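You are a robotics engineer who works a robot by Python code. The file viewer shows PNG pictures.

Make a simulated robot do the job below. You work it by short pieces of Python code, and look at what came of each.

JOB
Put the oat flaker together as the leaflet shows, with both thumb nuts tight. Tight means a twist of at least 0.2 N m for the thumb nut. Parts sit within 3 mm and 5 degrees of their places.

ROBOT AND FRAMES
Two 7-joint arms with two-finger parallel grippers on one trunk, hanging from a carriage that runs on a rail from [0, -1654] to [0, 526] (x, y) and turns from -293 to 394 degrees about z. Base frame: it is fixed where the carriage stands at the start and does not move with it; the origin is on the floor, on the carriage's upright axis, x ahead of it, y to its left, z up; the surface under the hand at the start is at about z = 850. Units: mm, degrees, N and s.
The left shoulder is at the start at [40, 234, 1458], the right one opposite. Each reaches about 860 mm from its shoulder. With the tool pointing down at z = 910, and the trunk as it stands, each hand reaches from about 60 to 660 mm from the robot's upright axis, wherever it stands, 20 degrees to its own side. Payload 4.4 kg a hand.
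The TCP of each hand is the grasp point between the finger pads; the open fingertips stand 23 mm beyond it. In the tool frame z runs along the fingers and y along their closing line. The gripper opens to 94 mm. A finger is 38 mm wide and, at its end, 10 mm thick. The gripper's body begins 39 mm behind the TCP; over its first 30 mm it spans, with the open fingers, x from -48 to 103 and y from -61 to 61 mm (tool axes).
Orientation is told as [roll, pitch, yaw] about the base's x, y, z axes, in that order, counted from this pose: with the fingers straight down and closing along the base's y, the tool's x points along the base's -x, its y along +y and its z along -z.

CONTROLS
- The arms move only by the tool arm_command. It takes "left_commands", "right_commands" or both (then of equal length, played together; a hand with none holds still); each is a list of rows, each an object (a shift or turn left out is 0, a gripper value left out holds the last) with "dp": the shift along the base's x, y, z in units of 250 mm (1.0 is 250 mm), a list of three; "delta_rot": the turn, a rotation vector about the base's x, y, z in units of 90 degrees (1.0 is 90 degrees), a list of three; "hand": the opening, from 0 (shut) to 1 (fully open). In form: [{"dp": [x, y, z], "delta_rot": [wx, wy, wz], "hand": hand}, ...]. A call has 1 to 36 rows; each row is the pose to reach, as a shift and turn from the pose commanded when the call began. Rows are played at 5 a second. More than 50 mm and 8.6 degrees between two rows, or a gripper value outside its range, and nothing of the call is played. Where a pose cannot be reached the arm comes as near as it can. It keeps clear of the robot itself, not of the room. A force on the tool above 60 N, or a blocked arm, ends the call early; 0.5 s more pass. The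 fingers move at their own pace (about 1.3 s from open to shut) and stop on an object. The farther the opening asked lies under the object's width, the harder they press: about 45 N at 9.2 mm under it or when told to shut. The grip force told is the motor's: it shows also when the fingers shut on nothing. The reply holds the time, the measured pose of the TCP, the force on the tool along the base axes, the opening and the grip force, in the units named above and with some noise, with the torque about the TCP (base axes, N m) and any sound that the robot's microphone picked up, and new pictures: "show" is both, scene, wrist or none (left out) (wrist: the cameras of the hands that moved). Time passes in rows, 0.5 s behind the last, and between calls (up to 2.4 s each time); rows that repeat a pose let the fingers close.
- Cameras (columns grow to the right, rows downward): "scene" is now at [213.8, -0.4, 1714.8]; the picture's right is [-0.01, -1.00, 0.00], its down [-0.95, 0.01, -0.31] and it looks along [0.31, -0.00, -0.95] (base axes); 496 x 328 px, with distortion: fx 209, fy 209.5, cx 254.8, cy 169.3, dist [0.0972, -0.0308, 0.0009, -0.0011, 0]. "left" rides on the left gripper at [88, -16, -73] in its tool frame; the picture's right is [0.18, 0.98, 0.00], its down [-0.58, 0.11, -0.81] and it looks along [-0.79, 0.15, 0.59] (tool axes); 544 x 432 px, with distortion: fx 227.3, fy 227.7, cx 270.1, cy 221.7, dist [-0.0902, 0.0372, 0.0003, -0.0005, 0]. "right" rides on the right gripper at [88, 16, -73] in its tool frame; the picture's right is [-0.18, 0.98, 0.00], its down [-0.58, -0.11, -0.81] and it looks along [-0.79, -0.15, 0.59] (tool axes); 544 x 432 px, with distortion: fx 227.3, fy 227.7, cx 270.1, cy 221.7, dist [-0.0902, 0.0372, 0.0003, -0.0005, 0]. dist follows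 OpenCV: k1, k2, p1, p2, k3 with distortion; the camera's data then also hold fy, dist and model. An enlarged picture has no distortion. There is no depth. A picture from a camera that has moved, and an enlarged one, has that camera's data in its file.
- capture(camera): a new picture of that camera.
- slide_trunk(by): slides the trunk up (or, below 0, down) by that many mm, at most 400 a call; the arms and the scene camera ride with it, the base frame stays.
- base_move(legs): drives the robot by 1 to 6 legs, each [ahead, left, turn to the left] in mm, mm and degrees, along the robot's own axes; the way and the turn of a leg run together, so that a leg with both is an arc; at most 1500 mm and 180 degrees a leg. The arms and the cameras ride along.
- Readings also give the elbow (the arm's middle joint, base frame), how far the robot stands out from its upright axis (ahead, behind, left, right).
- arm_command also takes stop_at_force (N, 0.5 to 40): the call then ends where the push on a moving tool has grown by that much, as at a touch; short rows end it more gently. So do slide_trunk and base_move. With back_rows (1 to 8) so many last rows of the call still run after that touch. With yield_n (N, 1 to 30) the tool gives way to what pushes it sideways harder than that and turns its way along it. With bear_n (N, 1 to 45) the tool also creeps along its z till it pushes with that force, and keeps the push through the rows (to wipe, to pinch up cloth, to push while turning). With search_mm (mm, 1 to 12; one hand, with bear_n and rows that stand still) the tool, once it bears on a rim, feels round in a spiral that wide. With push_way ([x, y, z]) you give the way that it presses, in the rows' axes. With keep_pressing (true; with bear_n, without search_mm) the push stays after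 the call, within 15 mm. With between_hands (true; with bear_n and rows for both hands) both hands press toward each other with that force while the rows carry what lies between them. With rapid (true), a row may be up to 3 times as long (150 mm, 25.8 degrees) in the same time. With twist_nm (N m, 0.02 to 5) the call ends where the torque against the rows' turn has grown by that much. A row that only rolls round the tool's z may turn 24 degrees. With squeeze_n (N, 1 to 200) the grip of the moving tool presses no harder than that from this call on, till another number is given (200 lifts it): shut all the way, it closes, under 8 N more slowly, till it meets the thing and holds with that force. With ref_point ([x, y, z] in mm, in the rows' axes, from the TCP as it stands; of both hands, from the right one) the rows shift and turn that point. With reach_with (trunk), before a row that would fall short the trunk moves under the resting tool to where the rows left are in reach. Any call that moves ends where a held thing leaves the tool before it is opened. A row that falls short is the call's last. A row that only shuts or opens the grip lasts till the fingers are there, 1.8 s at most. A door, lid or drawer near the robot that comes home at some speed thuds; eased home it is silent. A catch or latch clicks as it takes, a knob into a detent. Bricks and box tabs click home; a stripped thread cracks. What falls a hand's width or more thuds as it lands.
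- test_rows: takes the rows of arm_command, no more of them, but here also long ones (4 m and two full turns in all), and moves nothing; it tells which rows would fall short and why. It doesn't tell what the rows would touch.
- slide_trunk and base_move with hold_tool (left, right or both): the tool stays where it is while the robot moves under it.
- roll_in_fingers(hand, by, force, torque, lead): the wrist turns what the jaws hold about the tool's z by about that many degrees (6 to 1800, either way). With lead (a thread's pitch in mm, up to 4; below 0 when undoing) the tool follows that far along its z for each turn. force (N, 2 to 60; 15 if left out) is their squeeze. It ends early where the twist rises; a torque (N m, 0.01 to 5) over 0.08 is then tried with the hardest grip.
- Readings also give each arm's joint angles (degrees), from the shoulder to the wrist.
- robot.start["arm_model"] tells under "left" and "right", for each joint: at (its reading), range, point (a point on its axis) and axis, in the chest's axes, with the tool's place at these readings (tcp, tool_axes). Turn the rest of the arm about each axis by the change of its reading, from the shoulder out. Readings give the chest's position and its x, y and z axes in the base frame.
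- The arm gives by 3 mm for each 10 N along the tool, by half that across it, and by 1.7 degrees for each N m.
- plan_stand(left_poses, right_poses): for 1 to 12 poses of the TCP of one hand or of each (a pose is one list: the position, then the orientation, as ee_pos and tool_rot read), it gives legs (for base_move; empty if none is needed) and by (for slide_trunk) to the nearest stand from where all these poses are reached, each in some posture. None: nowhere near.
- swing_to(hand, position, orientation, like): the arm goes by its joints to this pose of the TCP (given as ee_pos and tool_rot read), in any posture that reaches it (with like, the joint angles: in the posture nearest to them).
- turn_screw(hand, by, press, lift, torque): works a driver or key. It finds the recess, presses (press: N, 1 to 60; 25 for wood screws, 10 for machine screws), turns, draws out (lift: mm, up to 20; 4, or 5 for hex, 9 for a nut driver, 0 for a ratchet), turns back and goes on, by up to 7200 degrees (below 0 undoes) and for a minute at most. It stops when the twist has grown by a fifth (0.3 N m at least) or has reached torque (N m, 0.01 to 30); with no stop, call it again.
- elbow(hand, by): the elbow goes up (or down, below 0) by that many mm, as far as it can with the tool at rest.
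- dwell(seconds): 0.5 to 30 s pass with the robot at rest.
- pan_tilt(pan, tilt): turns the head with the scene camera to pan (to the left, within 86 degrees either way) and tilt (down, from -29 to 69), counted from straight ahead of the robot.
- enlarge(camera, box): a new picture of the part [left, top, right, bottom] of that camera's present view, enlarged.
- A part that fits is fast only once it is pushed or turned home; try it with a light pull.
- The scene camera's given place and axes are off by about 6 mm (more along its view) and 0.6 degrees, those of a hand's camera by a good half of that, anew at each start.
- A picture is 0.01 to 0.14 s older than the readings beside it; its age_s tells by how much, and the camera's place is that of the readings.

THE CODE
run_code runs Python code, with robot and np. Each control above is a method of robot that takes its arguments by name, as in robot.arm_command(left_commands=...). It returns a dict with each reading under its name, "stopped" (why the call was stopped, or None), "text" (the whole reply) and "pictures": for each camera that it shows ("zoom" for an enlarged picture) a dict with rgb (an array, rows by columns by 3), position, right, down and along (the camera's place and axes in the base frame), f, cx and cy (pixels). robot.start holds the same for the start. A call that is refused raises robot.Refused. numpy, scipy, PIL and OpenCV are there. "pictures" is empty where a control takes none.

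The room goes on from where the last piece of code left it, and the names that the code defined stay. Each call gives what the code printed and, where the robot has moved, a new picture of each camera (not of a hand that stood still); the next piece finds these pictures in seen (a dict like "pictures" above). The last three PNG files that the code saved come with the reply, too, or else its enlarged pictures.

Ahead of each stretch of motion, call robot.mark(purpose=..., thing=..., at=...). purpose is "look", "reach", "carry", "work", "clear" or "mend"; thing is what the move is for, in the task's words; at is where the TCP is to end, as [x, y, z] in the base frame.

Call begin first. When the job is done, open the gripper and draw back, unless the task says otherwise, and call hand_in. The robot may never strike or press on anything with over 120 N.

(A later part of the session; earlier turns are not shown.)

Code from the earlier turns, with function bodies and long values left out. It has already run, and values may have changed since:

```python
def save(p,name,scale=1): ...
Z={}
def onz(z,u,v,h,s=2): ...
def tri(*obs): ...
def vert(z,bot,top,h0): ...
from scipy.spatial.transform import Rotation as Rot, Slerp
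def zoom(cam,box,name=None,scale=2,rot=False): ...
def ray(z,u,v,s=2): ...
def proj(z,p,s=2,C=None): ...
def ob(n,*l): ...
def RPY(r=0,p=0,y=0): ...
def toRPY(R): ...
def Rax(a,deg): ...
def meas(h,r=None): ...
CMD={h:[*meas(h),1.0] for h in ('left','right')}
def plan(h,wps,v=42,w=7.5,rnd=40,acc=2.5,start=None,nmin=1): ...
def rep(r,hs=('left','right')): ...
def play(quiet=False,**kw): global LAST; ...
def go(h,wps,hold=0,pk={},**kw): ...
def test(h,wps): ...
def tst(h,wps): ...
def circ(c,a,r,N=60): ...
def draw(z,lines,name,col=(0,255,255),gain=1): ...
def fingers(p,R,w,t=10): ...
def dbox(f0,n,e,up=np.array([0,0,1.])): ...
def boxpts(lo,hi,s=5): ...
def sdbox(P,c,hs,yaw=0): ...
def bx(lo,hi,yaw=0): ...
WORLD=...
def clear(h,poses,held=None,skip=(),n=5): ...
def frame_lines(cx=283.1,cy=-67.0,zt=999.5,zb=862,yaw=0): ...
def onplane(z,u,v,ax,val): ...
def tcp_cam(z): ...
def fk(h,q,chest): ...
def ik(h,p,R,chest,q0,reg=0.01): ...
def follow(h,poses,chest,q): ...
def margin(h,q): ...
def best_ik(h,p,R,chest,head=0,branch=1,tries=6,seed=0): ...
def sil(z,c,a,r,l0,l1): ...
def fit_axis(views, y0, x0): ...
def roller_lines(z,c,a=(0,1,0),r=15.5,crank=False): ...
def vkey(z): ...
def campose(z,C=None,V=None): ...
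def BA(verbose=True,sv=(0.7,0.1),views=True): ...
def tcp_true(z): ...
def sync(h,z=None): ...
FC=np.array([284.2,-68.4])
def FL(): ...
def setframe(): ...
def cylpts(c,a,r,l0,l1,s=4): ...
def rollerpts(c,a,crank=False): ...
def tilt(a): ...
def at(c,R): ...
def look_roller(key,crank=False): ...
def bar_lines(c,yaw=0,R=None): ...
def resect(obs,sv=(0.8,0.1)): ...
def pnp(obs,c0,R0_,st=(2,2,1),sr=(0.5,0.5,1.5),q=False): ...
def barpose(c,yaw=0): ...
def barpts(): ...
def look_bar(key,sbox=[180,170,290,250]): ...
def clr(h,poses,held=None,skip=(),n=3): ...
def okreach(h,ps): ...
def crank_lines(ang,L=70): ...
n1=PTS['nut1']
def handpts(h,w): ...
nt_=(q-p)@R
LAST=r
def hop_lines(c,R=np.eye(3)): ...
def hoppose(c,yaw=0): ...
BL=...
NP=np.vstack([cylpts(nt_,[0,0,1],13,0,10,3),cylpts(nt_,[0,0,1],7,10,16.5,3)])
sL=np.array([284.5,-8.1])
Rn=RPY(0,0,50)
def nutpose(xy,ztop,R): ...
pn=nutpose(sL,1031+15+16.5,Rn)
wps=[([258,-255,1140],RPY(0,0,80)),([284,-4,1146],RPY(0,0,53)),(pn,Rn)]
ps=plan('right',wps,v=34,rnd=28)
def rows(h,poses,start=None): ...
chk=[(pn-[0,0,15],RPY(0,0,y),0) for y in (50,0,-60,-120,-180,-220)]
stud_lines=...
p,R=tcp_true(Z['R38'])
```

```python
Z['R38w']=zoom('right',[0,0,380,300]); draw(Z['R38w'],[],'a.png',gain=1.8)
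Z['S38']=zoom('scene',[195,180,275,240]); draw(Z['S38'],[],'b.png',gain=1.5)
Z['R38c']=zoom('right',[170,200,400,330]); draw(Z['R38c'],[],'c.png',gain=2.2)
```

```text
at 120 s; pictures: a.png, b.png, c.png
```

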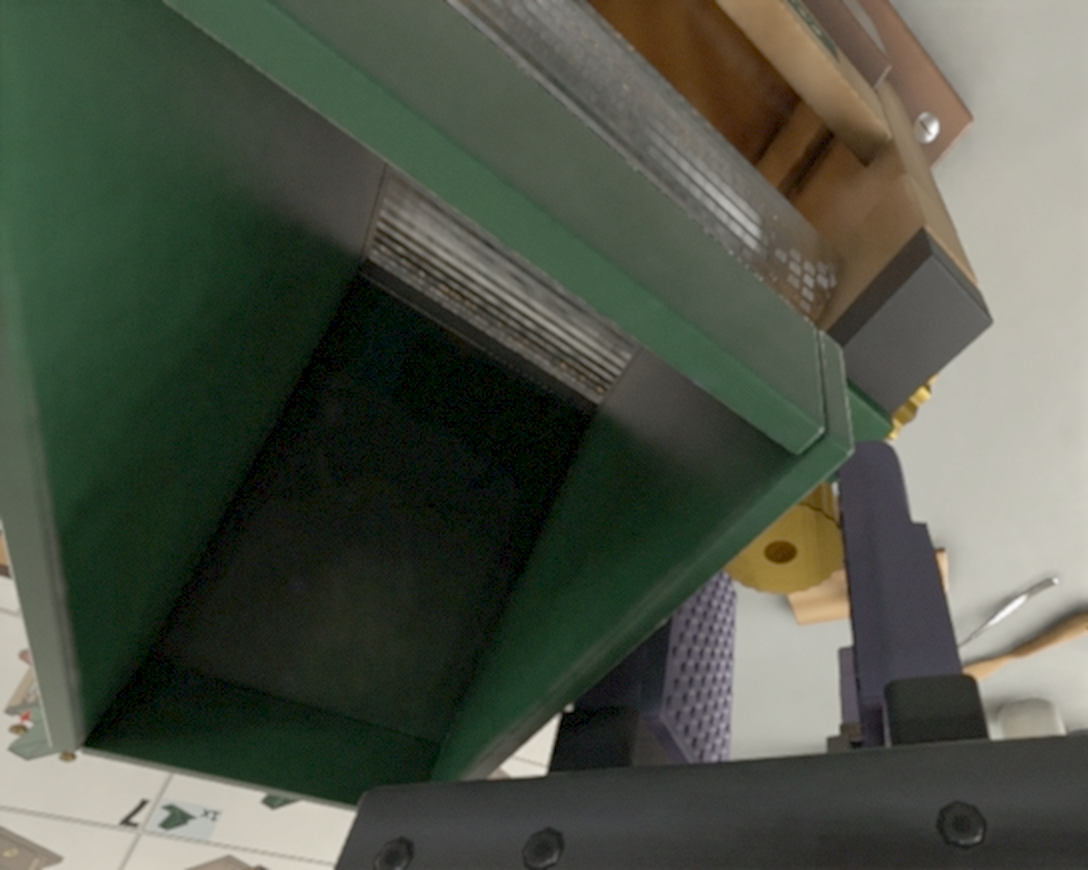

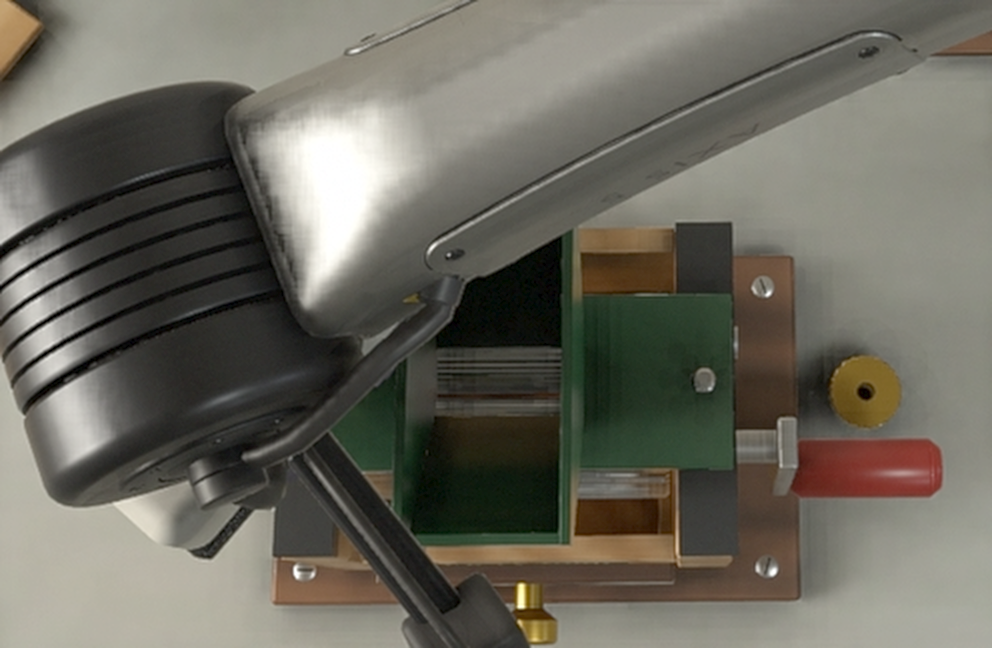

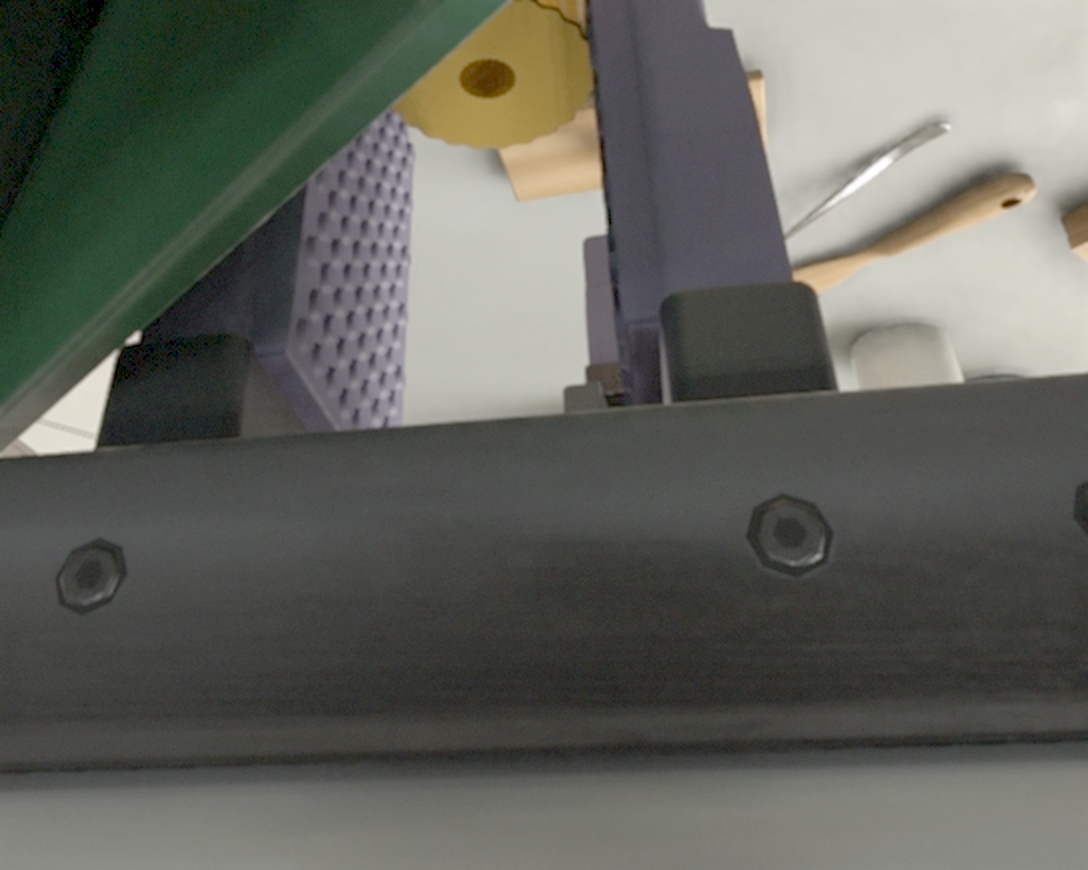

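```python
ob('HNL',('R37',626,146),('R38',676,464),('S36',283,493)); ob('HFR',('R37w',2,558),('R38w',52,751),('S36',466,120)); ob('HFL',('R37w',291,655),('S36',294,121))
ob('BNL',('R37',891,85),('R38',943,212),('S36',164,501),('L35',1041,234)); ob('BNLi',('R38',826,82),('S36',224,501),('L35',933,205)); ob('fs2',('R38w',927,127),('S36',194,518),('L35',880,8))
ob('PNL',('R37',725,279),('R38',755,421),('S36',166,418)); ob('stL',('R37',532,449),('S36',191,327)); ob('stR',('S36',596,324),('L35',174,452)); ob('fs3',('S36',658,513)); ob('nut1',('S36',758,337))
BA(['H','B','P','st'],views=False)
p,R=tcp_true(Z['R38']); print('tcp',p,toRPY(R))
for uv in ((122,347),(812,284),(665,297),(248,338)):
    o,d=ray(Z['R38c'],*uv); o=(o-p)@R; d=d@R; print(uv,[o+d*(x-o[0])/d[0] for x in (19.5,21)])
```

```text
stL [ 284.3   -8.1 1030.7] +- [0.4 0.3 0.6] [0.1 0.1 0.1 0.1 0.1 0.1 0.1]
stR [ 284.4 -128.  1028.8] +- [0.4 0.3 0.6] [0.6 0.2 0.1 0.1 0.2 0.1]
HNL [ 235.4  -43.7 1087.1] +- [0.5 0.5 1. ] [0.2 0.1 0.4]
HFR [ 335.   -91.8 1087.9] +- [0.6 0.4 0.7] [0.1 0.1 0. ]
HFL [ 335.1  -44.  1087.9] +- [0.6 0.4 0.7] [0.2 0.3]
BNL [ 235.1    0.9 1010.5] +- [0.4 0.6 1.2] [0.1 0.  0.4 0.1]
BNLi [ 235.2  -16.3 1009. ] +- [0.4 0.7 1.6] [0.2 0.5 0.3]
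PNL [ 259.1    0.1 1017.6] +- [0.5 0.6 1.1] [0.1 0.1 0.1]
tool [[-0.5, -0.1], [0.2, -0.1], [-0.5, -0.3], [0.1, -0.1], [0.4, 0.0], [0.6, -0.1], [0.2, 0.1], [-0.6, 0.7]] pad 1.31
scene [ 1.33  1.65 12.17 -0.49  0.44 -0.1 ] +- [0.93 1.12 0.8  0.09 0.07 0.06]
left [-3.53  1.78  0.33  0.1  -0.33  0.1 ] +- [0.25 0.29 0.46 0.08 0.07 0.06]
right [-1.5  -2.49  2.14 -0.15  0.17 -0.35] +- [0.28 0.29 0.44 0.09 0.07 0.06]
tcp [ 284.8   -8.4 1054.8] [ 0.2  0.2 50.1]
(122, 347) [array([ 19.5, -27.2, -27.2]), array([ 21. , -26.3, -28.2])]
(812, 284) [array([ 19.5,  27.8, -27.2]), array([ 21. ,  27.5, -28.2])]
(665, 297) [array([ 19.5,  17. , -27.2]), array([ 21. ,  16.9, -28.1])]
(248, 338) [array([ 19.5, -16.3, -27.5]), array([ 21. , -15.6, -28.4])]
at 120 s; pictures: none, as the robot has not moved
```

```python
def yaw_of(h): return toRPY(CMD[h][1])[2]
def turn_rows(h,deg,step=22,ease=True,g=None):
    p,R,gg=CMD[h]; gg=gg if g is None else g
    n=int(np.ceil(abs(deg)/step+(1 if ease else 0))); v=np.ones(n)
    if ease and n>2: v[0]=v[-1]=0.5
    s=np.cumsum(v)/v.sum()*deg
    return [(p.copy(),Rax('z',a)@R,gg) for a in s]
robot.mark(purpose='work',thing='first thumb nut',at=[284.4,-8.1,1052])
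sync('right',Z['R38'])
r=play(right=turn_rows('right',-230,step=18),bear_n=3,twist_nm=0.15,squeeze_n=16)
Z['R39']=zoom('right',[150,60,400,260]); p,R=tcp_true(Z['R39']); print(p,toRPY(R))
draw(Z['R39'],[circ(p+R@nt_,[0,0,1],13)]+stud_lines(sL),'a.png',gain=1.6)
```

```text
t 123.6 stopped: None
right [286.1, -8.5, 1054.7] [0.3, 0.3, 179.8] F [-1.6, 0.4, 3.1] T [-0.03, 0.03, 0.07] w 25.0 18.7 q [28.6, -0.4, -75.6, 99.6, -151.6, 105.9, 82.3] el [227.8, -323.7, 1155.0]
  > right joints allow a turn about the tool's z of: [100.0, -290.0]
[ 284.4   -9.3 1053.8] [  0.3   0.1 179.9]
at 124 s; pictures: scene, right, a.png
```

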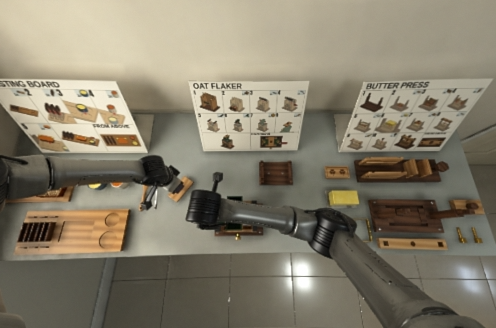

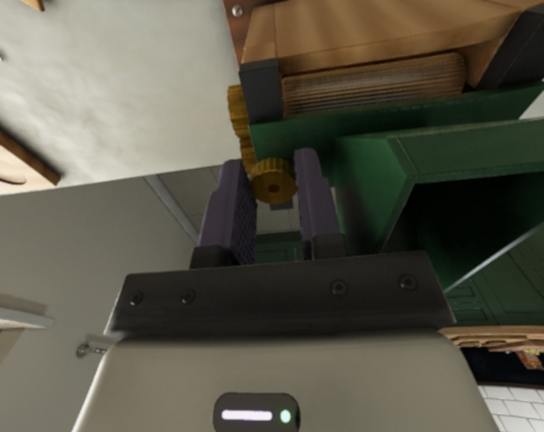

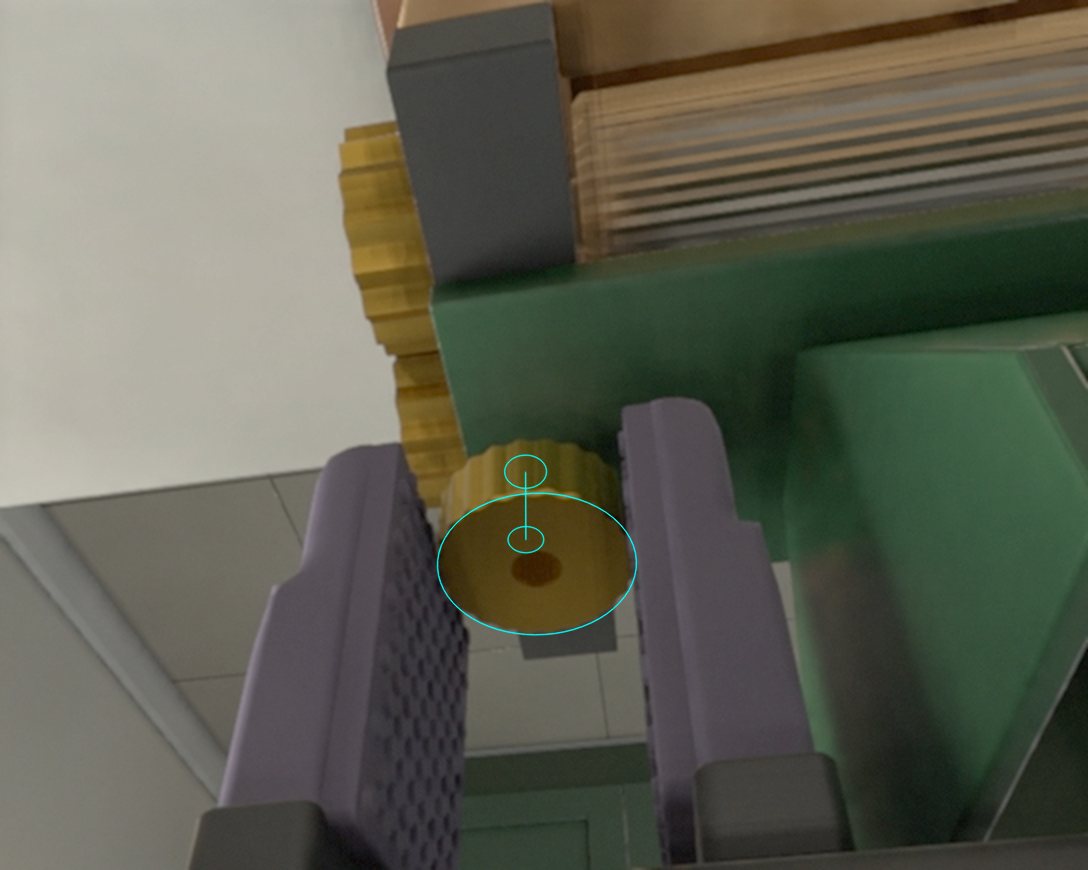

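```python
def regrip(h,back,zgrip,dxy=(0,0),w=32,lift=11,sq=16):
    p,R,_=CMD[h]; g=w/94; up=p+[0,0,max(0,1063.5-p[2]) if lift else 0]
    ps=[(p,R,g),(p+(up-p)*0.7,R,g),(up,R,g)]
    n=int(np.ceil(abs(back)/22.5+1)); v=np.ones(n); v[0]=v[-1]=0.5; s=np.cumsum(v)/v.sum()*back
    ps+=[(up,Rax('z',a)@R,g) for a in s]; R2=ps[-1][1]; dn=np.array([p[0]+dxy[0],p[1]+dxy[1],zgrip])
    ps+=[(up,R2,g),((up+dn)/2,R2,g),(dn,R2,g),(dn,R2,g),(dn,R2,0.0)]
    return play(**{h:ps},squeeze_n=sq,quiet=True)
def short(r,h='right'):
    print('t',r['t'],r['stopped'],r[h+'_ee_pos'],r[h+'_tool_rot'],'F',r[h+'_contact_force'],'T',r[h+'_ft_torque'],'w',r[h+'_gripper_width'],r[h+'_gripper_force'],'el',r[h+'_elbow'],[l for l in r['text'].split('\n') if 'sound' in l or 'heard' in l or 'click' in l or 'crack' in l])
sync('right',Z['R39'])
r=regrip('right',270,1054.0); short(r)
Z['R40']=zoom('right',[150,60,400,260]); p,R=tcp_true(Z['R40']); print(p); draw(Z['R40'],[circ(p+R@nt_,[0,0,1],13)],'a.png',gain=1.8)
if abs(r['right_gripper_width']-25.3)<1 and np.linalg.norm(r['right_contact_force'])<10:
    r=play(right=turn_rows('right',-270,step=20),bear_n=3,twist_nm=0.15,quiet=True); short(r)
    Z['R41']=zoom('right',[200,110,350,240]); p,R=tcp_true(Z['R41']); print(p,(onz(Z['R41'],533,534,p[2]-17.5)-p)@R); draw(Z['R41'],[circ(p+R@nt_,[0,0,1],13)],'b.png',gain=1.8)
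```

```text
t 129.2 None [286.0, -8.8, 1054.5] [0.1, 0.2, 89.9] F [0.6, -0.1, -0.1] T [-0.01, -0.02, 0.01] w 25.3 13.7 el [392.4, -266.1, 1385.6] []
[ 284.    -9.3 1054. ]
t 132.6 None [285.4, -9.3, 1053.4] [0.3, 0.5, 179.7] F [-0.2, -0.5, 0.8] T [0.02, 0.07, 0.02] w 25.3 13.3 el [263.5, -330.0, 1178.6] []
[ 283.7   -8.8 1053. ] [-0.   0.1 17.5]
at 133 s; pictures: scene, a.png, b.png
```

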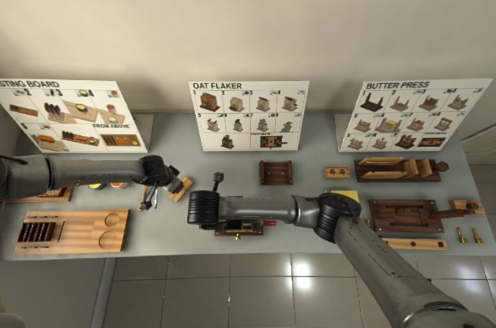

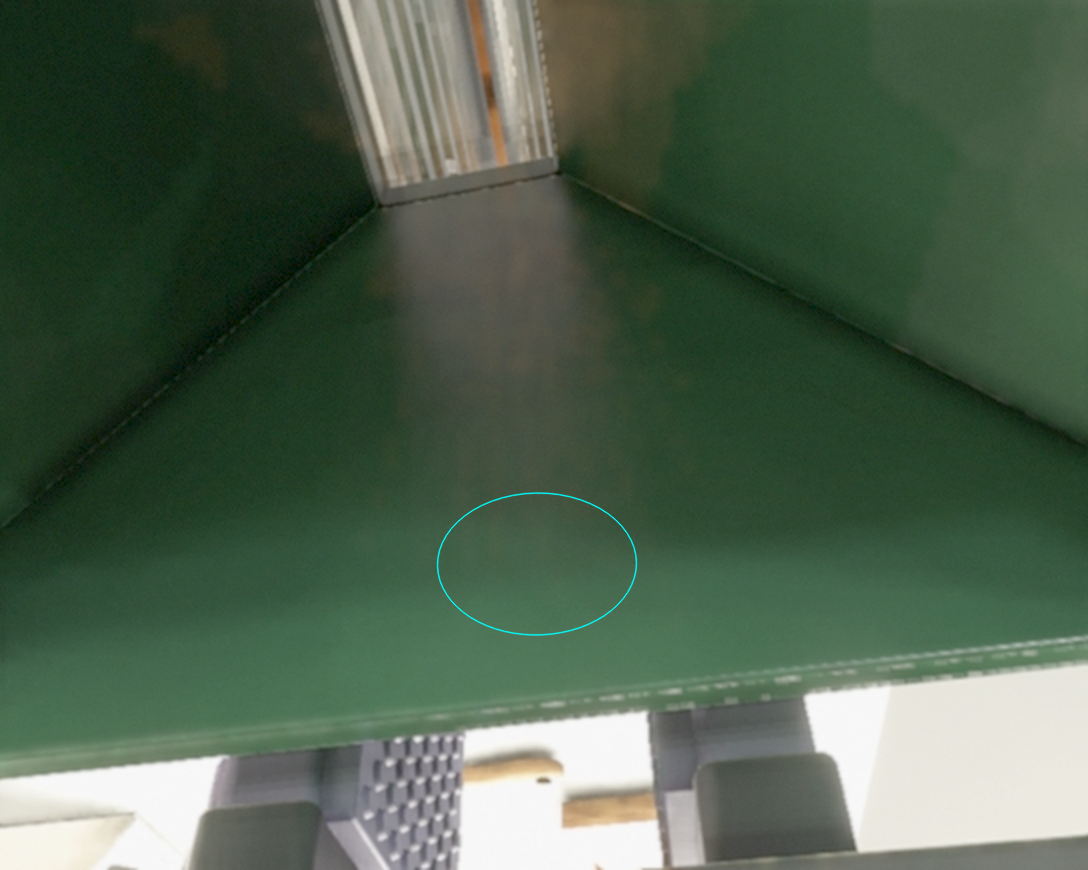

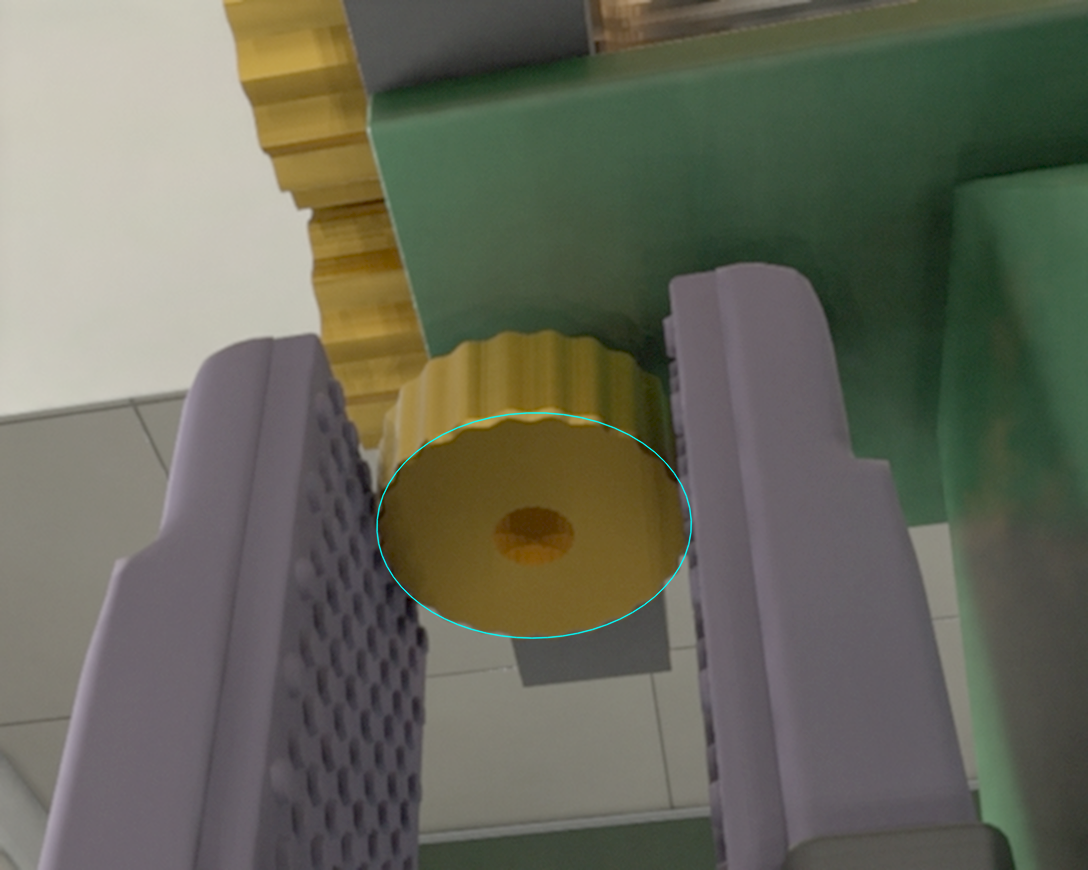

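```python
def stroke_loop(n,zg=1053.1,back=270):
    for i in range(n):
        z=zoom('right',[200,110,350,240]); p,_=tcp_true(z); CMD['right'][0][2]=(CMD['right'][0][2]+p[2])/2
        r=regrip('right',back,zg); short(r)
        if r['stopped'] or abs(r['right_gripper_width']-25.3)>1 or np.linalg.norm(r['right_contact_force'])>10: print('odd grip'); return r
        r=play(right=turn_rows('right',-back,step=20),bear_n=2,twist_nm=0.15,quiet=True); short(r)
        if r['stopped'] or abs(r['right_ft_torque'][2])>0.13: return r
    return r
r=stroke_loop(3)
Z['R42']=zoom('right',[150,60,400,260]); p,R=tcp_true(Z['R42']); print(p,toRPY(R)); draw(Z['R42'],[circ(p+R@nt_,[0,0,1],13)],'a.png',gain=1.8)
```

```text
t 138.5 None [285.4, -9.1, 1053.3] [0.4, 0.2, 89.7] F [0.2, 0.6, 0.0] T [0.0, 0.01, 0.01] w 25.3 13.5 el [391.3, -260.4, 1391.8] []
t 141.9 None [285.5, -9.5, 1051.8] [0.1, 0.1, 179.7] F [-3.9, 1.1, 0.5] T [-0.02, 0.05, 0.03] w 25.3 13.4 el [274.4, -334.1, 1183.4] []
t 147.8 None [285.3, -8.3, 1053.8] [0.2, 0.2, 89.8] F [0.2, 0.2, 0.8] T [0.0, 0.0, 0.0] w 25.3 13.3 el [394.3, -264.4, 1386.4] []
t 151.3 None [285.3, -7.9, 1053.3] [0.3, 0.4, 179.6] F [-0.3, -0.4, 0.4] T [0.04, 0.0, 0.04] w 25.3 12.6 el [268.9, -332.1, 1184.6] []
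t 156.9 None [286.0, -10.0, 1053.1] [0.1, 0.3, 89.8] F [-0.2, 0.3, -0.1] T [0.0, 0.03, 0.01] w 25.3 12.9 el [395.0, -263.6, 1387.6] []
t 160.3 None [285.2, -7.7, 1051.1] [0.2, 0.3, 179.7] F [-0.3, -0.2, 0.4] T [0.03, 0.05, 0.05] w 25.3 12.9 el [269.3, -329.4, 1182.7] []
[ 285.7   -9.6 1052.5] [  0.3   0.4 179.7]
at 160 s; pictures: scene, a.png
```

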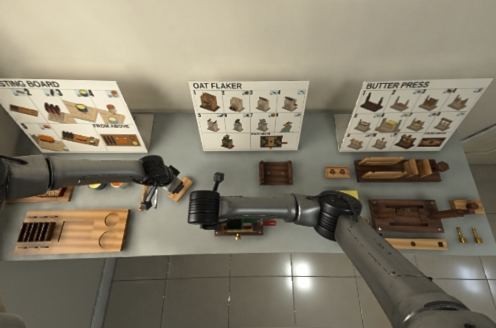

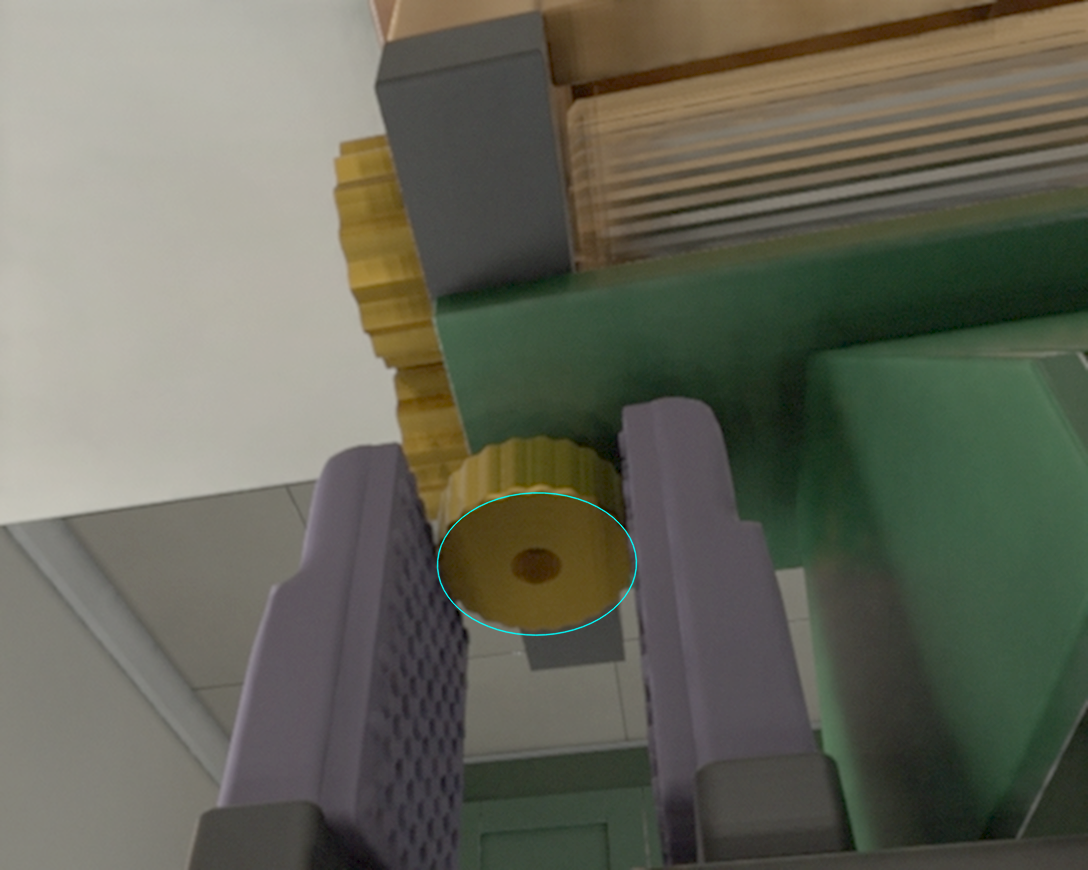

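```python
def nut_h(key,uv,s):
    o,d=ray(Z[key],*uv); t=((np.r_[s,0]-o)[:2]@d[:2])/(d[:2]@d[:2]); return o+t*d
for key,pts,uv in (('R39',[(388,69),(553,39),(524,658),(616,650),(433,301)],(537,569)),('R42',[(376,85),(546,52),(530,670),(625,660),(436,316)],(537,565))):
    resect([(key,(334.6,0.8,1011.9),*pts[0]),(key,(334.6,-16.6,1011.9),*pts[1]),(key,(235,0.8,1011.9),*pts[2]),(key,(235,-16.6,1011.9),*pts[3]),(key,(310.4,0.5,1016.8),*pts[4])])
    print(key,nut_h(key,uv,[284.4,-8.1]))
```

```text
view [-1.85  1.33  0.05 -0.02  0.11 -0.18] res [-1.44  0.19 -1.67 -0.27  1.56  0.04  1.5  -0.35  0.01  0.72]
tcp [ 283.9   -7.5 1054.8] [   0.2    0.1 -179.9]
R39 [ 284.4   -7.9 1037.8]
view [-1.91  1.36  0.87 -0.02  0.05 -0.11] res [-0.15  0.13 -0.93 -0.05  0.9  -0.16  0.4  -0.24 -0.3   0.56]
tcp [ 284.5   -7.5 1053.1] [  0.2   0.4 179.8]
R42 [ 284.5   -7.8 1034.7]
at 160 s; pictures: none, as the robot has not moved
```

```python
r=stroke_loop(2,zg=1053.0)
Z['R43']=zoom('right',[150,60,400,260]); p,R=tcp_true(Z['R43']); print(p,toRPY(R)); draw(Z['R43'],[circ(p+R@nt_,[0,0,1],13)],'a.png',gain=1.8)
```

```text
t 166.2 None [285.0, -9.3, 1053.5] [0.1, 0.3, 89.7] F [0.6, 0.1, 0.7] T [0.02, 0.03, -0.01] w 25.2 13.4 el [391.0, -269.3, 1382.5] []
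t 168.8 stopped in row 11 (right hand): the torque grew by the amount asked; the commanded pose is now the measured one [285.3, -9.1, 1052.7] [0.2, 0.3, -73.1] F [-0.1, 0.0, 0.1] T [-0.03, 0.05, 0.01] w 25.0 14.0 el [345.0, -325.9, 1266.4] []
[ 285.7   -9.7 1052.6] [  0.3   0.3 -73.1]
at 169 s; pictures: scene, right, a.png
```

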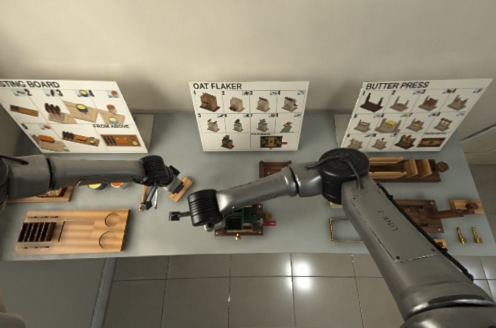

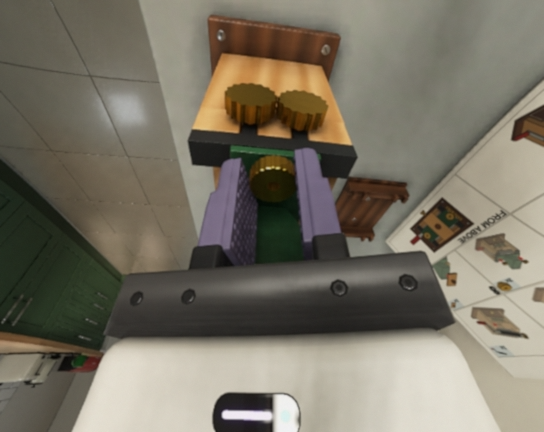

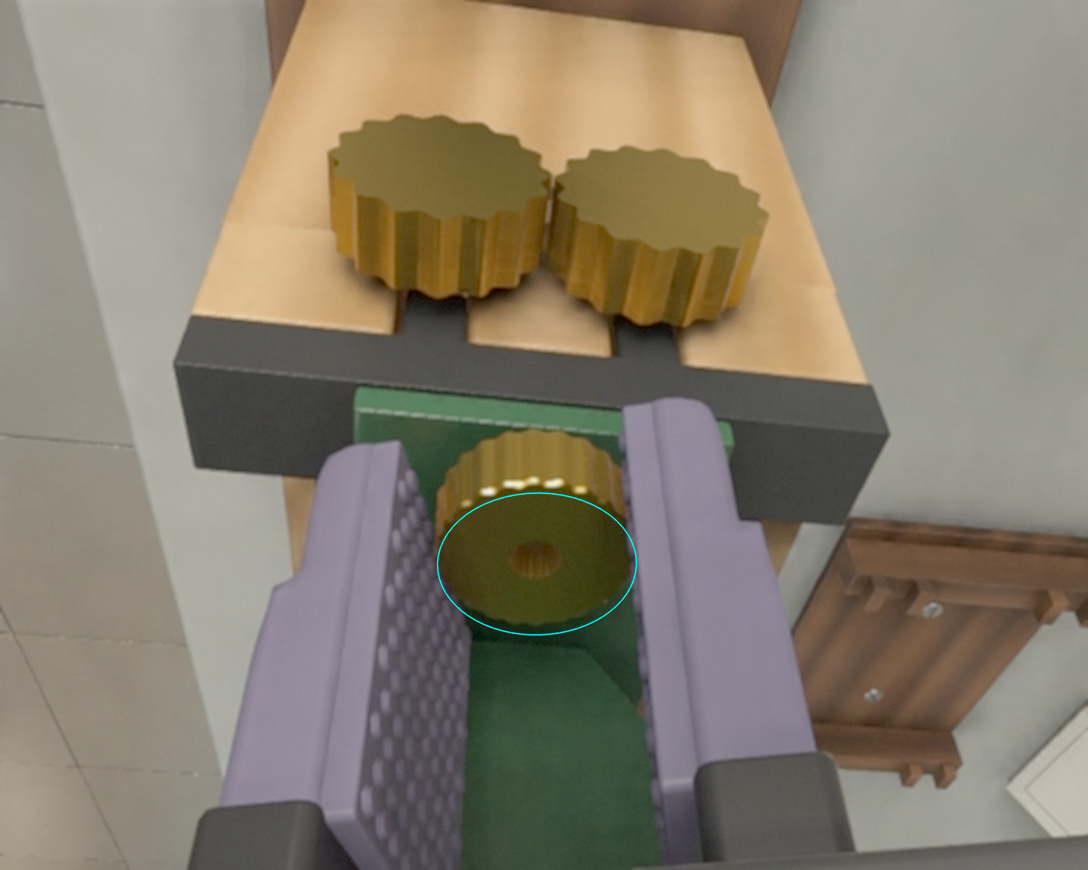

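```python
p,R,_=CMD['right']
ps=[(p,R,0.0)]*2+[(p,Rax('z',-a)@R,0.0) for a in np.arange(2,42,2.0)]
r=play(right=ps,twist_nm=0.4,squeeze_n=200)
Z['R44']=zoom('right',[150,60,400,260]); p,R=tcp_true(Z['R44']); print(p,toRPY(R)); draw(Z['R44'],[],'a.png',gain=1.8)
```

```text
t 172.9 stopped: stopped in row 10 (right hand): the torque grew by the amount asked; the commanded pose is now the measured one
right [285.2, -9.1, 1052.7] [0.1, 0.1, -86.9] F [-0.3, -0.2, 0.1] T [-0.01, 0.18, 0.07] w 24.6 42.2 q [53.8, 0.6, -101.3, 99.6, -127.8, 86.2, 10.9] el [336.6, -331.2, 1253.6]
  > right joints allow a turn about the tool's z of: [190.0, -200.0]
  > stopped in row 10 (right hand): the torque grew by the amount asked; the commanded pose is now the measured one
[ 285.9   -8.  1052.4] [  0.2   0.2 -86.8]
at 173 s; pictures: scene, right, a.png
```

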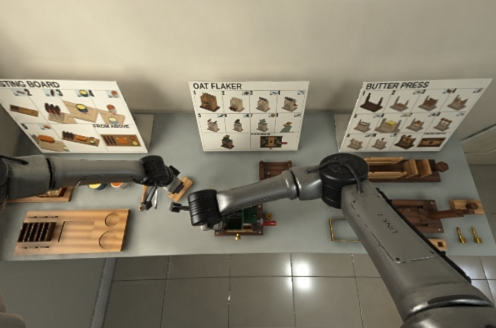

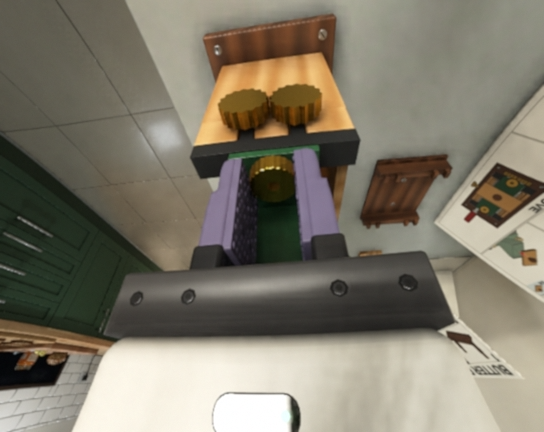

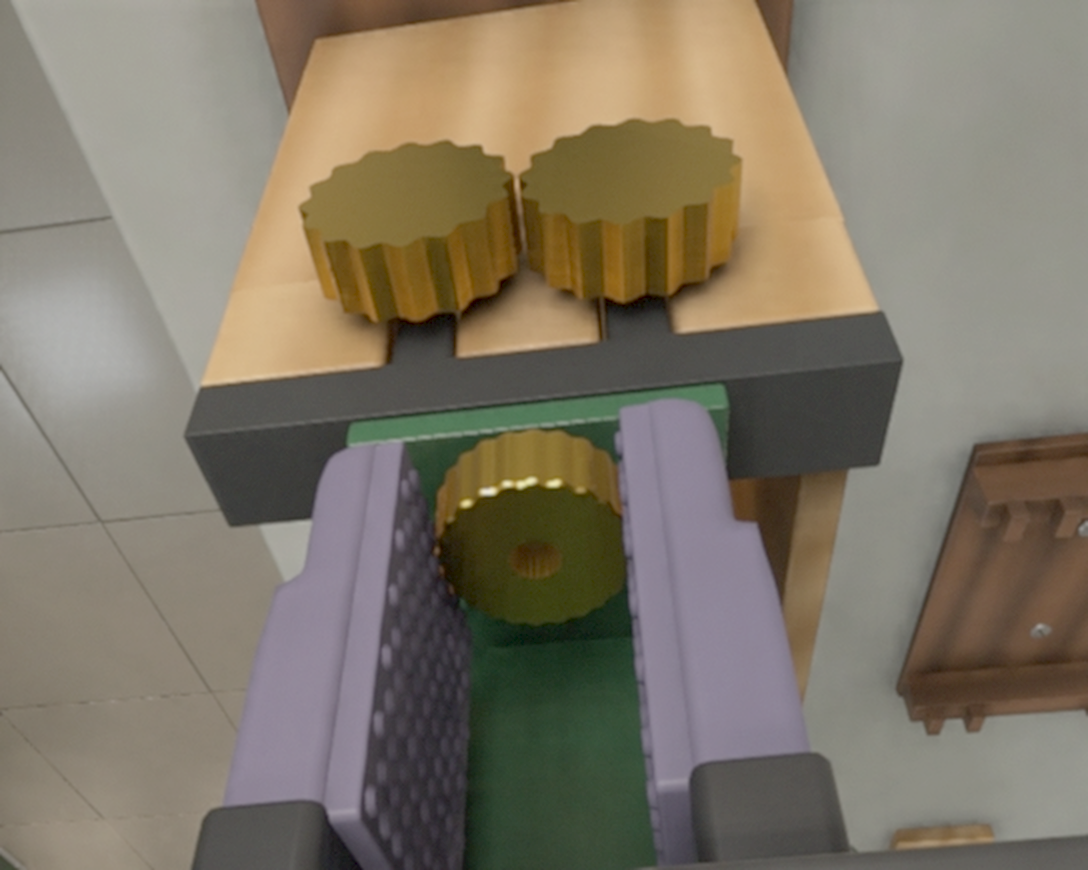

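```python
print(NP.shape, nt_)
print(LAST['text'][:2500])
r=robot.capture(camera='scene'); 
Z['sc9']=zoom('scene',[200,120,340,220],'a.png')
Z['r9']=zoom('right',[0,0,544,432],'b.png')
```

```text
(109, 3) [-0.1  0.2 17.5]
t: 172.9
left_ee_pos: [410.7, 175.9, 947.0]
left_tool_rot: [0.2, 0.1, -36.0]
left_contact_force: [0.3, 0.2, 0.4]
left_ft_torque: [0.01, -0.02, 0.03]
left_gripper_width: 44.5
left_gripper_force: 0.1
left_joint angles: [69.9, 43.4, -128.2, 92.8, -116.0, 41.4, -149.3]
left_elbow: [306.9, 348.9, 1361.9]
right_ee_pos: [285.2, -9.1, 1052.7]
right_tool_rot: [0.1, 0.1, -86.9]
right_contact_force: [-0.3, -0.2, 0.1]
right_ft_torque: [-0.01, 0.18, 0.07]
right_gripper_width: 24.6
right_gripper_force: 42.2
right_joint angles: [53.8, 0.6, -101.3, 99.6, -127.8, 86.2, 10.9]
right_elbow: [336.6, -331.2, 1253.6]
right joints allow a turn about the tool's z of: [190.0, -200.0]
trunk travel left (down, up): [-697.0, 73.0]
robot x, y, heading: [0.7, -122.4, -0.0]
stands out: [464.0, 94.0, 558.0, 295.0]
chest position: [-0.4, -122.3, 1479.6]
chest axes: [[1.0, -0.0001, 0.0], [0.0001, 1.0, 0.0], [0.0, 0.0, 1.0]]
head pan, tilt: [-0.4, 71.7]
stopped in row 10 (right hand): the torque grew by the amount asked; the commanded pose is now the measured one
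at 173 s; pictures: a.png, b.png
```

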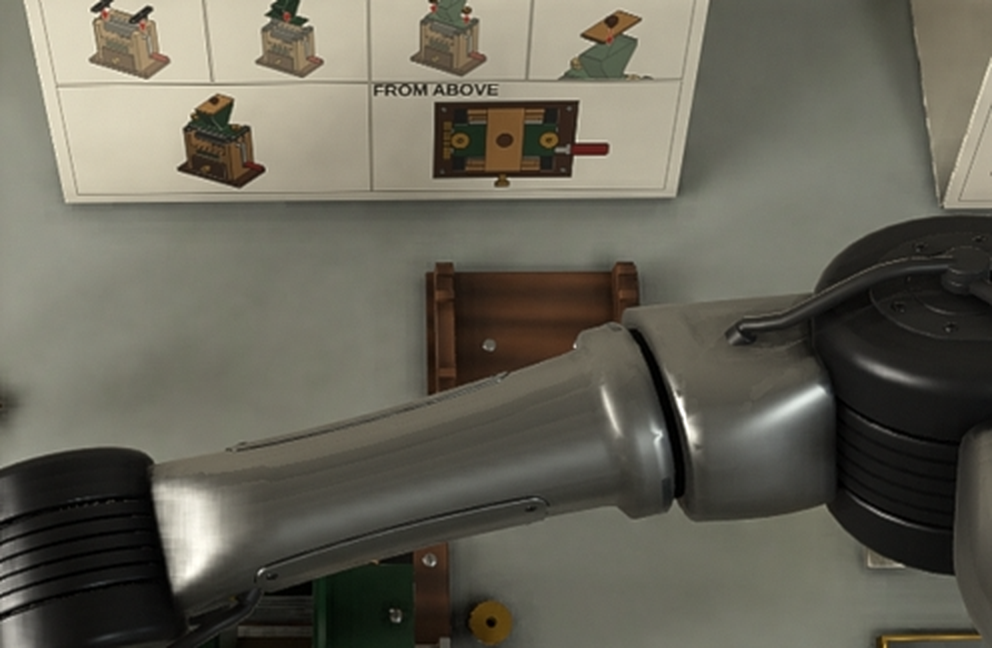

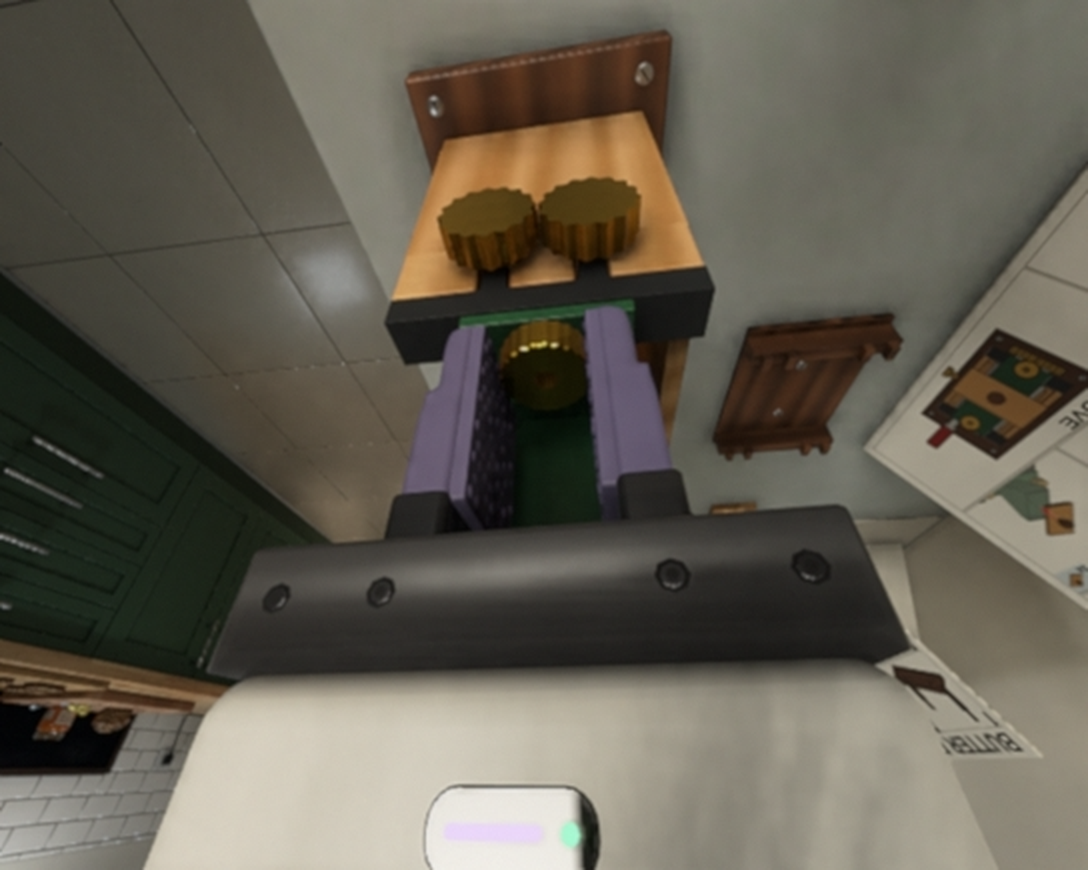

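```python
for h,box,nm in (('right',[200,110,350,240],'a.png'),('left',[185,110,355,245],'b.png')):
    z=zoom(h,box); p,R=tcp_true(z); w=LAST[h+'_gripper_width']
    L=[]
    for s in (-1,1):
        y=s*w/2
        L.append([p+R@np.array(q) for q in ([19,y,-10],[19,y,23],[-19,y,23],[-19,y,-10])])
        L.append([p+R@np.array(q) for q in ([13,y,18],[13,y,23])])
        L.append([p+R@np.array(q) for q in ([19,y,23],[19,y+s*10,23],[19,y+s*10,0])])
    draw(z,L,nm,gain=1.6)
```

```text
at 173 s; pictures: a.png, b.png
```

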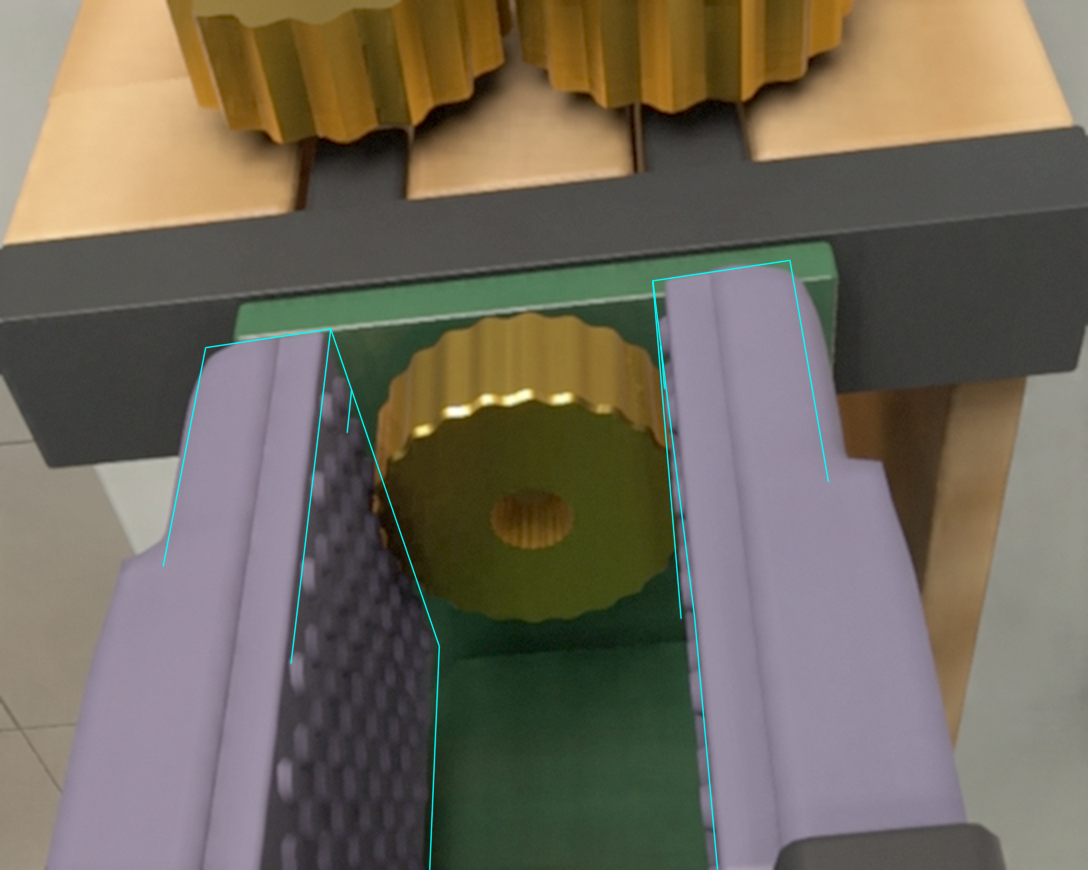

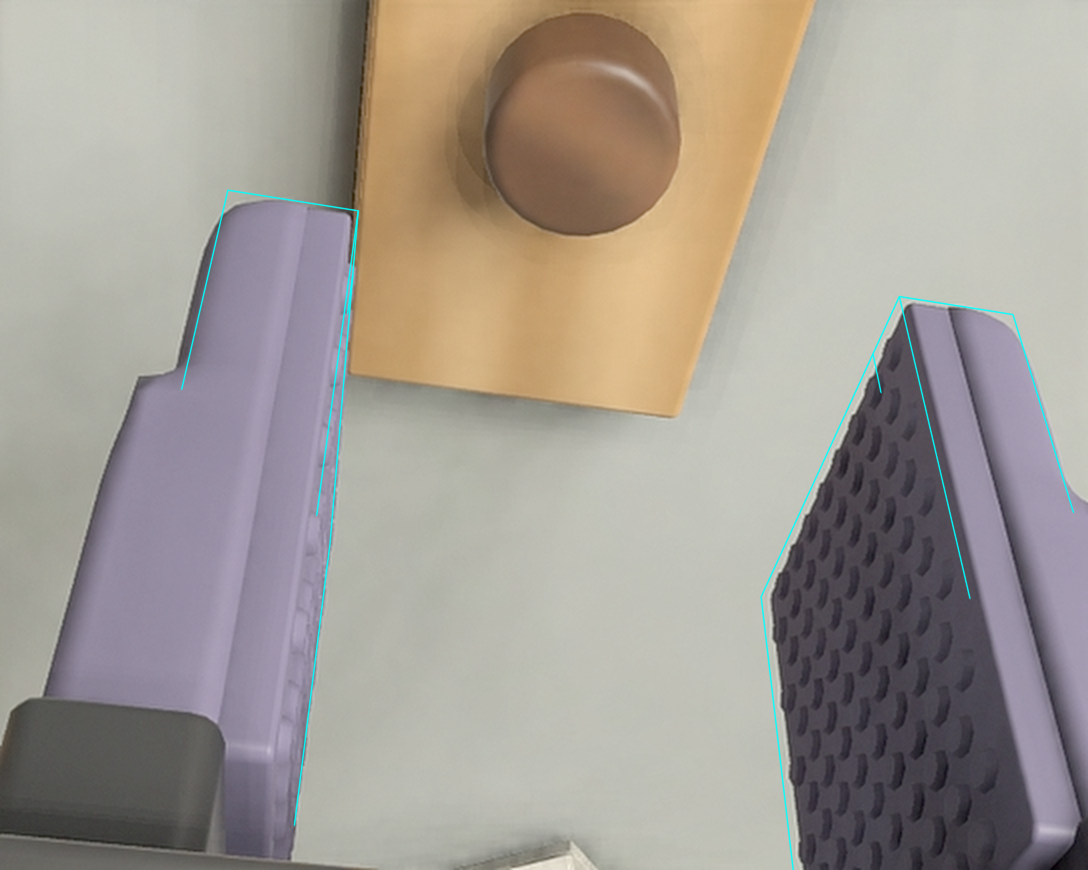

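```python
R0=RPY(0,0,0)
WORLD['nutL']=(np.array([284.5,-8.1,1025.]),np.array([9,9,8.4]),0)
p,R,_=CMD['right']; g=33/94
pre=[(p,R,g),(p+[0,1,6],R,g)]
gp=np.array([307.8,-197.0,884.8])
wps=[(p+[0,3,60],R,33),(p+[0,0,92],RPY(0,0,-78),40),([305,-205,1143],RPY(0,0,-5),46),([308,-203,1060],R0,46),([308,-199,gp[2]+105],R0,46)]
ps=pre+plan('right',wps,rnd=35,start=pre[-1])
print(len(ps)); clr('right',ps[2:],n=6); okreach('right',ps)
fin=plan('right',[(gp+[0,0,12],R0,46),(gp,R0,46)],v=4,start=ps[-1]); clr('right',fin,n=10)
```

```text
21
[(('fingers', 'nutL'), (12.0, 0)), (('fingers', 'carm'), (13.0, 18)), (('fingers', 'funnel'), (15.9, 0)), (('rail', 'studR'), (15.9, 18)), (('rail', 'plate'), (16.0, 18)), (('fingers', 'studL'), (18.1, 0))]
every row is in reach
[(('fingers', 'base'), (1.4, 27)), (('body', 'carm'), (2.8, 18)), (('body', 'axle'), (5.8, 18)), (('rail', 'carm'), (7.8, 18)), (('rail', 'wallR'), (8.2, 28)), (('body', 'wallR'), (8.2, 28)), (('body', 'barR'), (8.3, 23)), (('wrist', 'carm'), (8.3, 26)), (('body', 'plate'), (8.6, 20)), (('rail', 'barR'), (9.2, 12))]
at 173 s; pictures: scene
```

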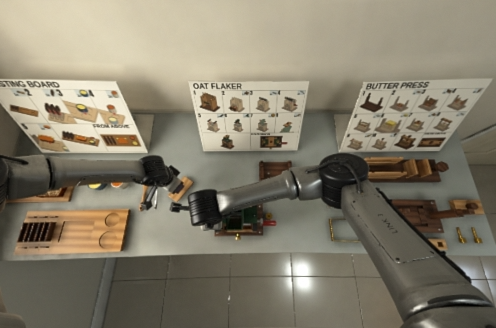

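```python
robot.mark(purpose='clear',thing='first thumb nut',at=[285,-9,1143])
k=7
robot.mark(purpose='reach',thing='second thumb nut',at=gp.tolist())
r=play(right=ps+[ps[-1]]*1)
Z['n1a']=zoom('right',[150,40,400,240])
z=Z['n1a']
BASE=[[223.1,-162.6,864],[346.1,-162.6,864],[346.1,-140,864]]
draw(z,[circ(n1,[0,0,1],13),n1,BASE,[[223.1,-162.6,850],[346.1,-162.6,850]]],'a.png',gain=1.4)
Z['n1f']=zoom('right',[0,0,544,432],'b.png')
```

```text
t 177.9 stopped: None
right [308.3, -198.8, 988.9] [-0.1, 0.3, 0.4] F [-0.6, 1.0, -0.2] T [-0.01, -0.01, -0.03] w 46.2 0.1 q [62.3, 24.4, -118.6, 110.3, -131.1, 65.9, -78.7] el [344.9, -488.3, 1304.2]
  > right joints allow a turn about the tool's z of: [300.0, -110.0]
at 178 s; pictures: scene, right, a.png, b.png
```

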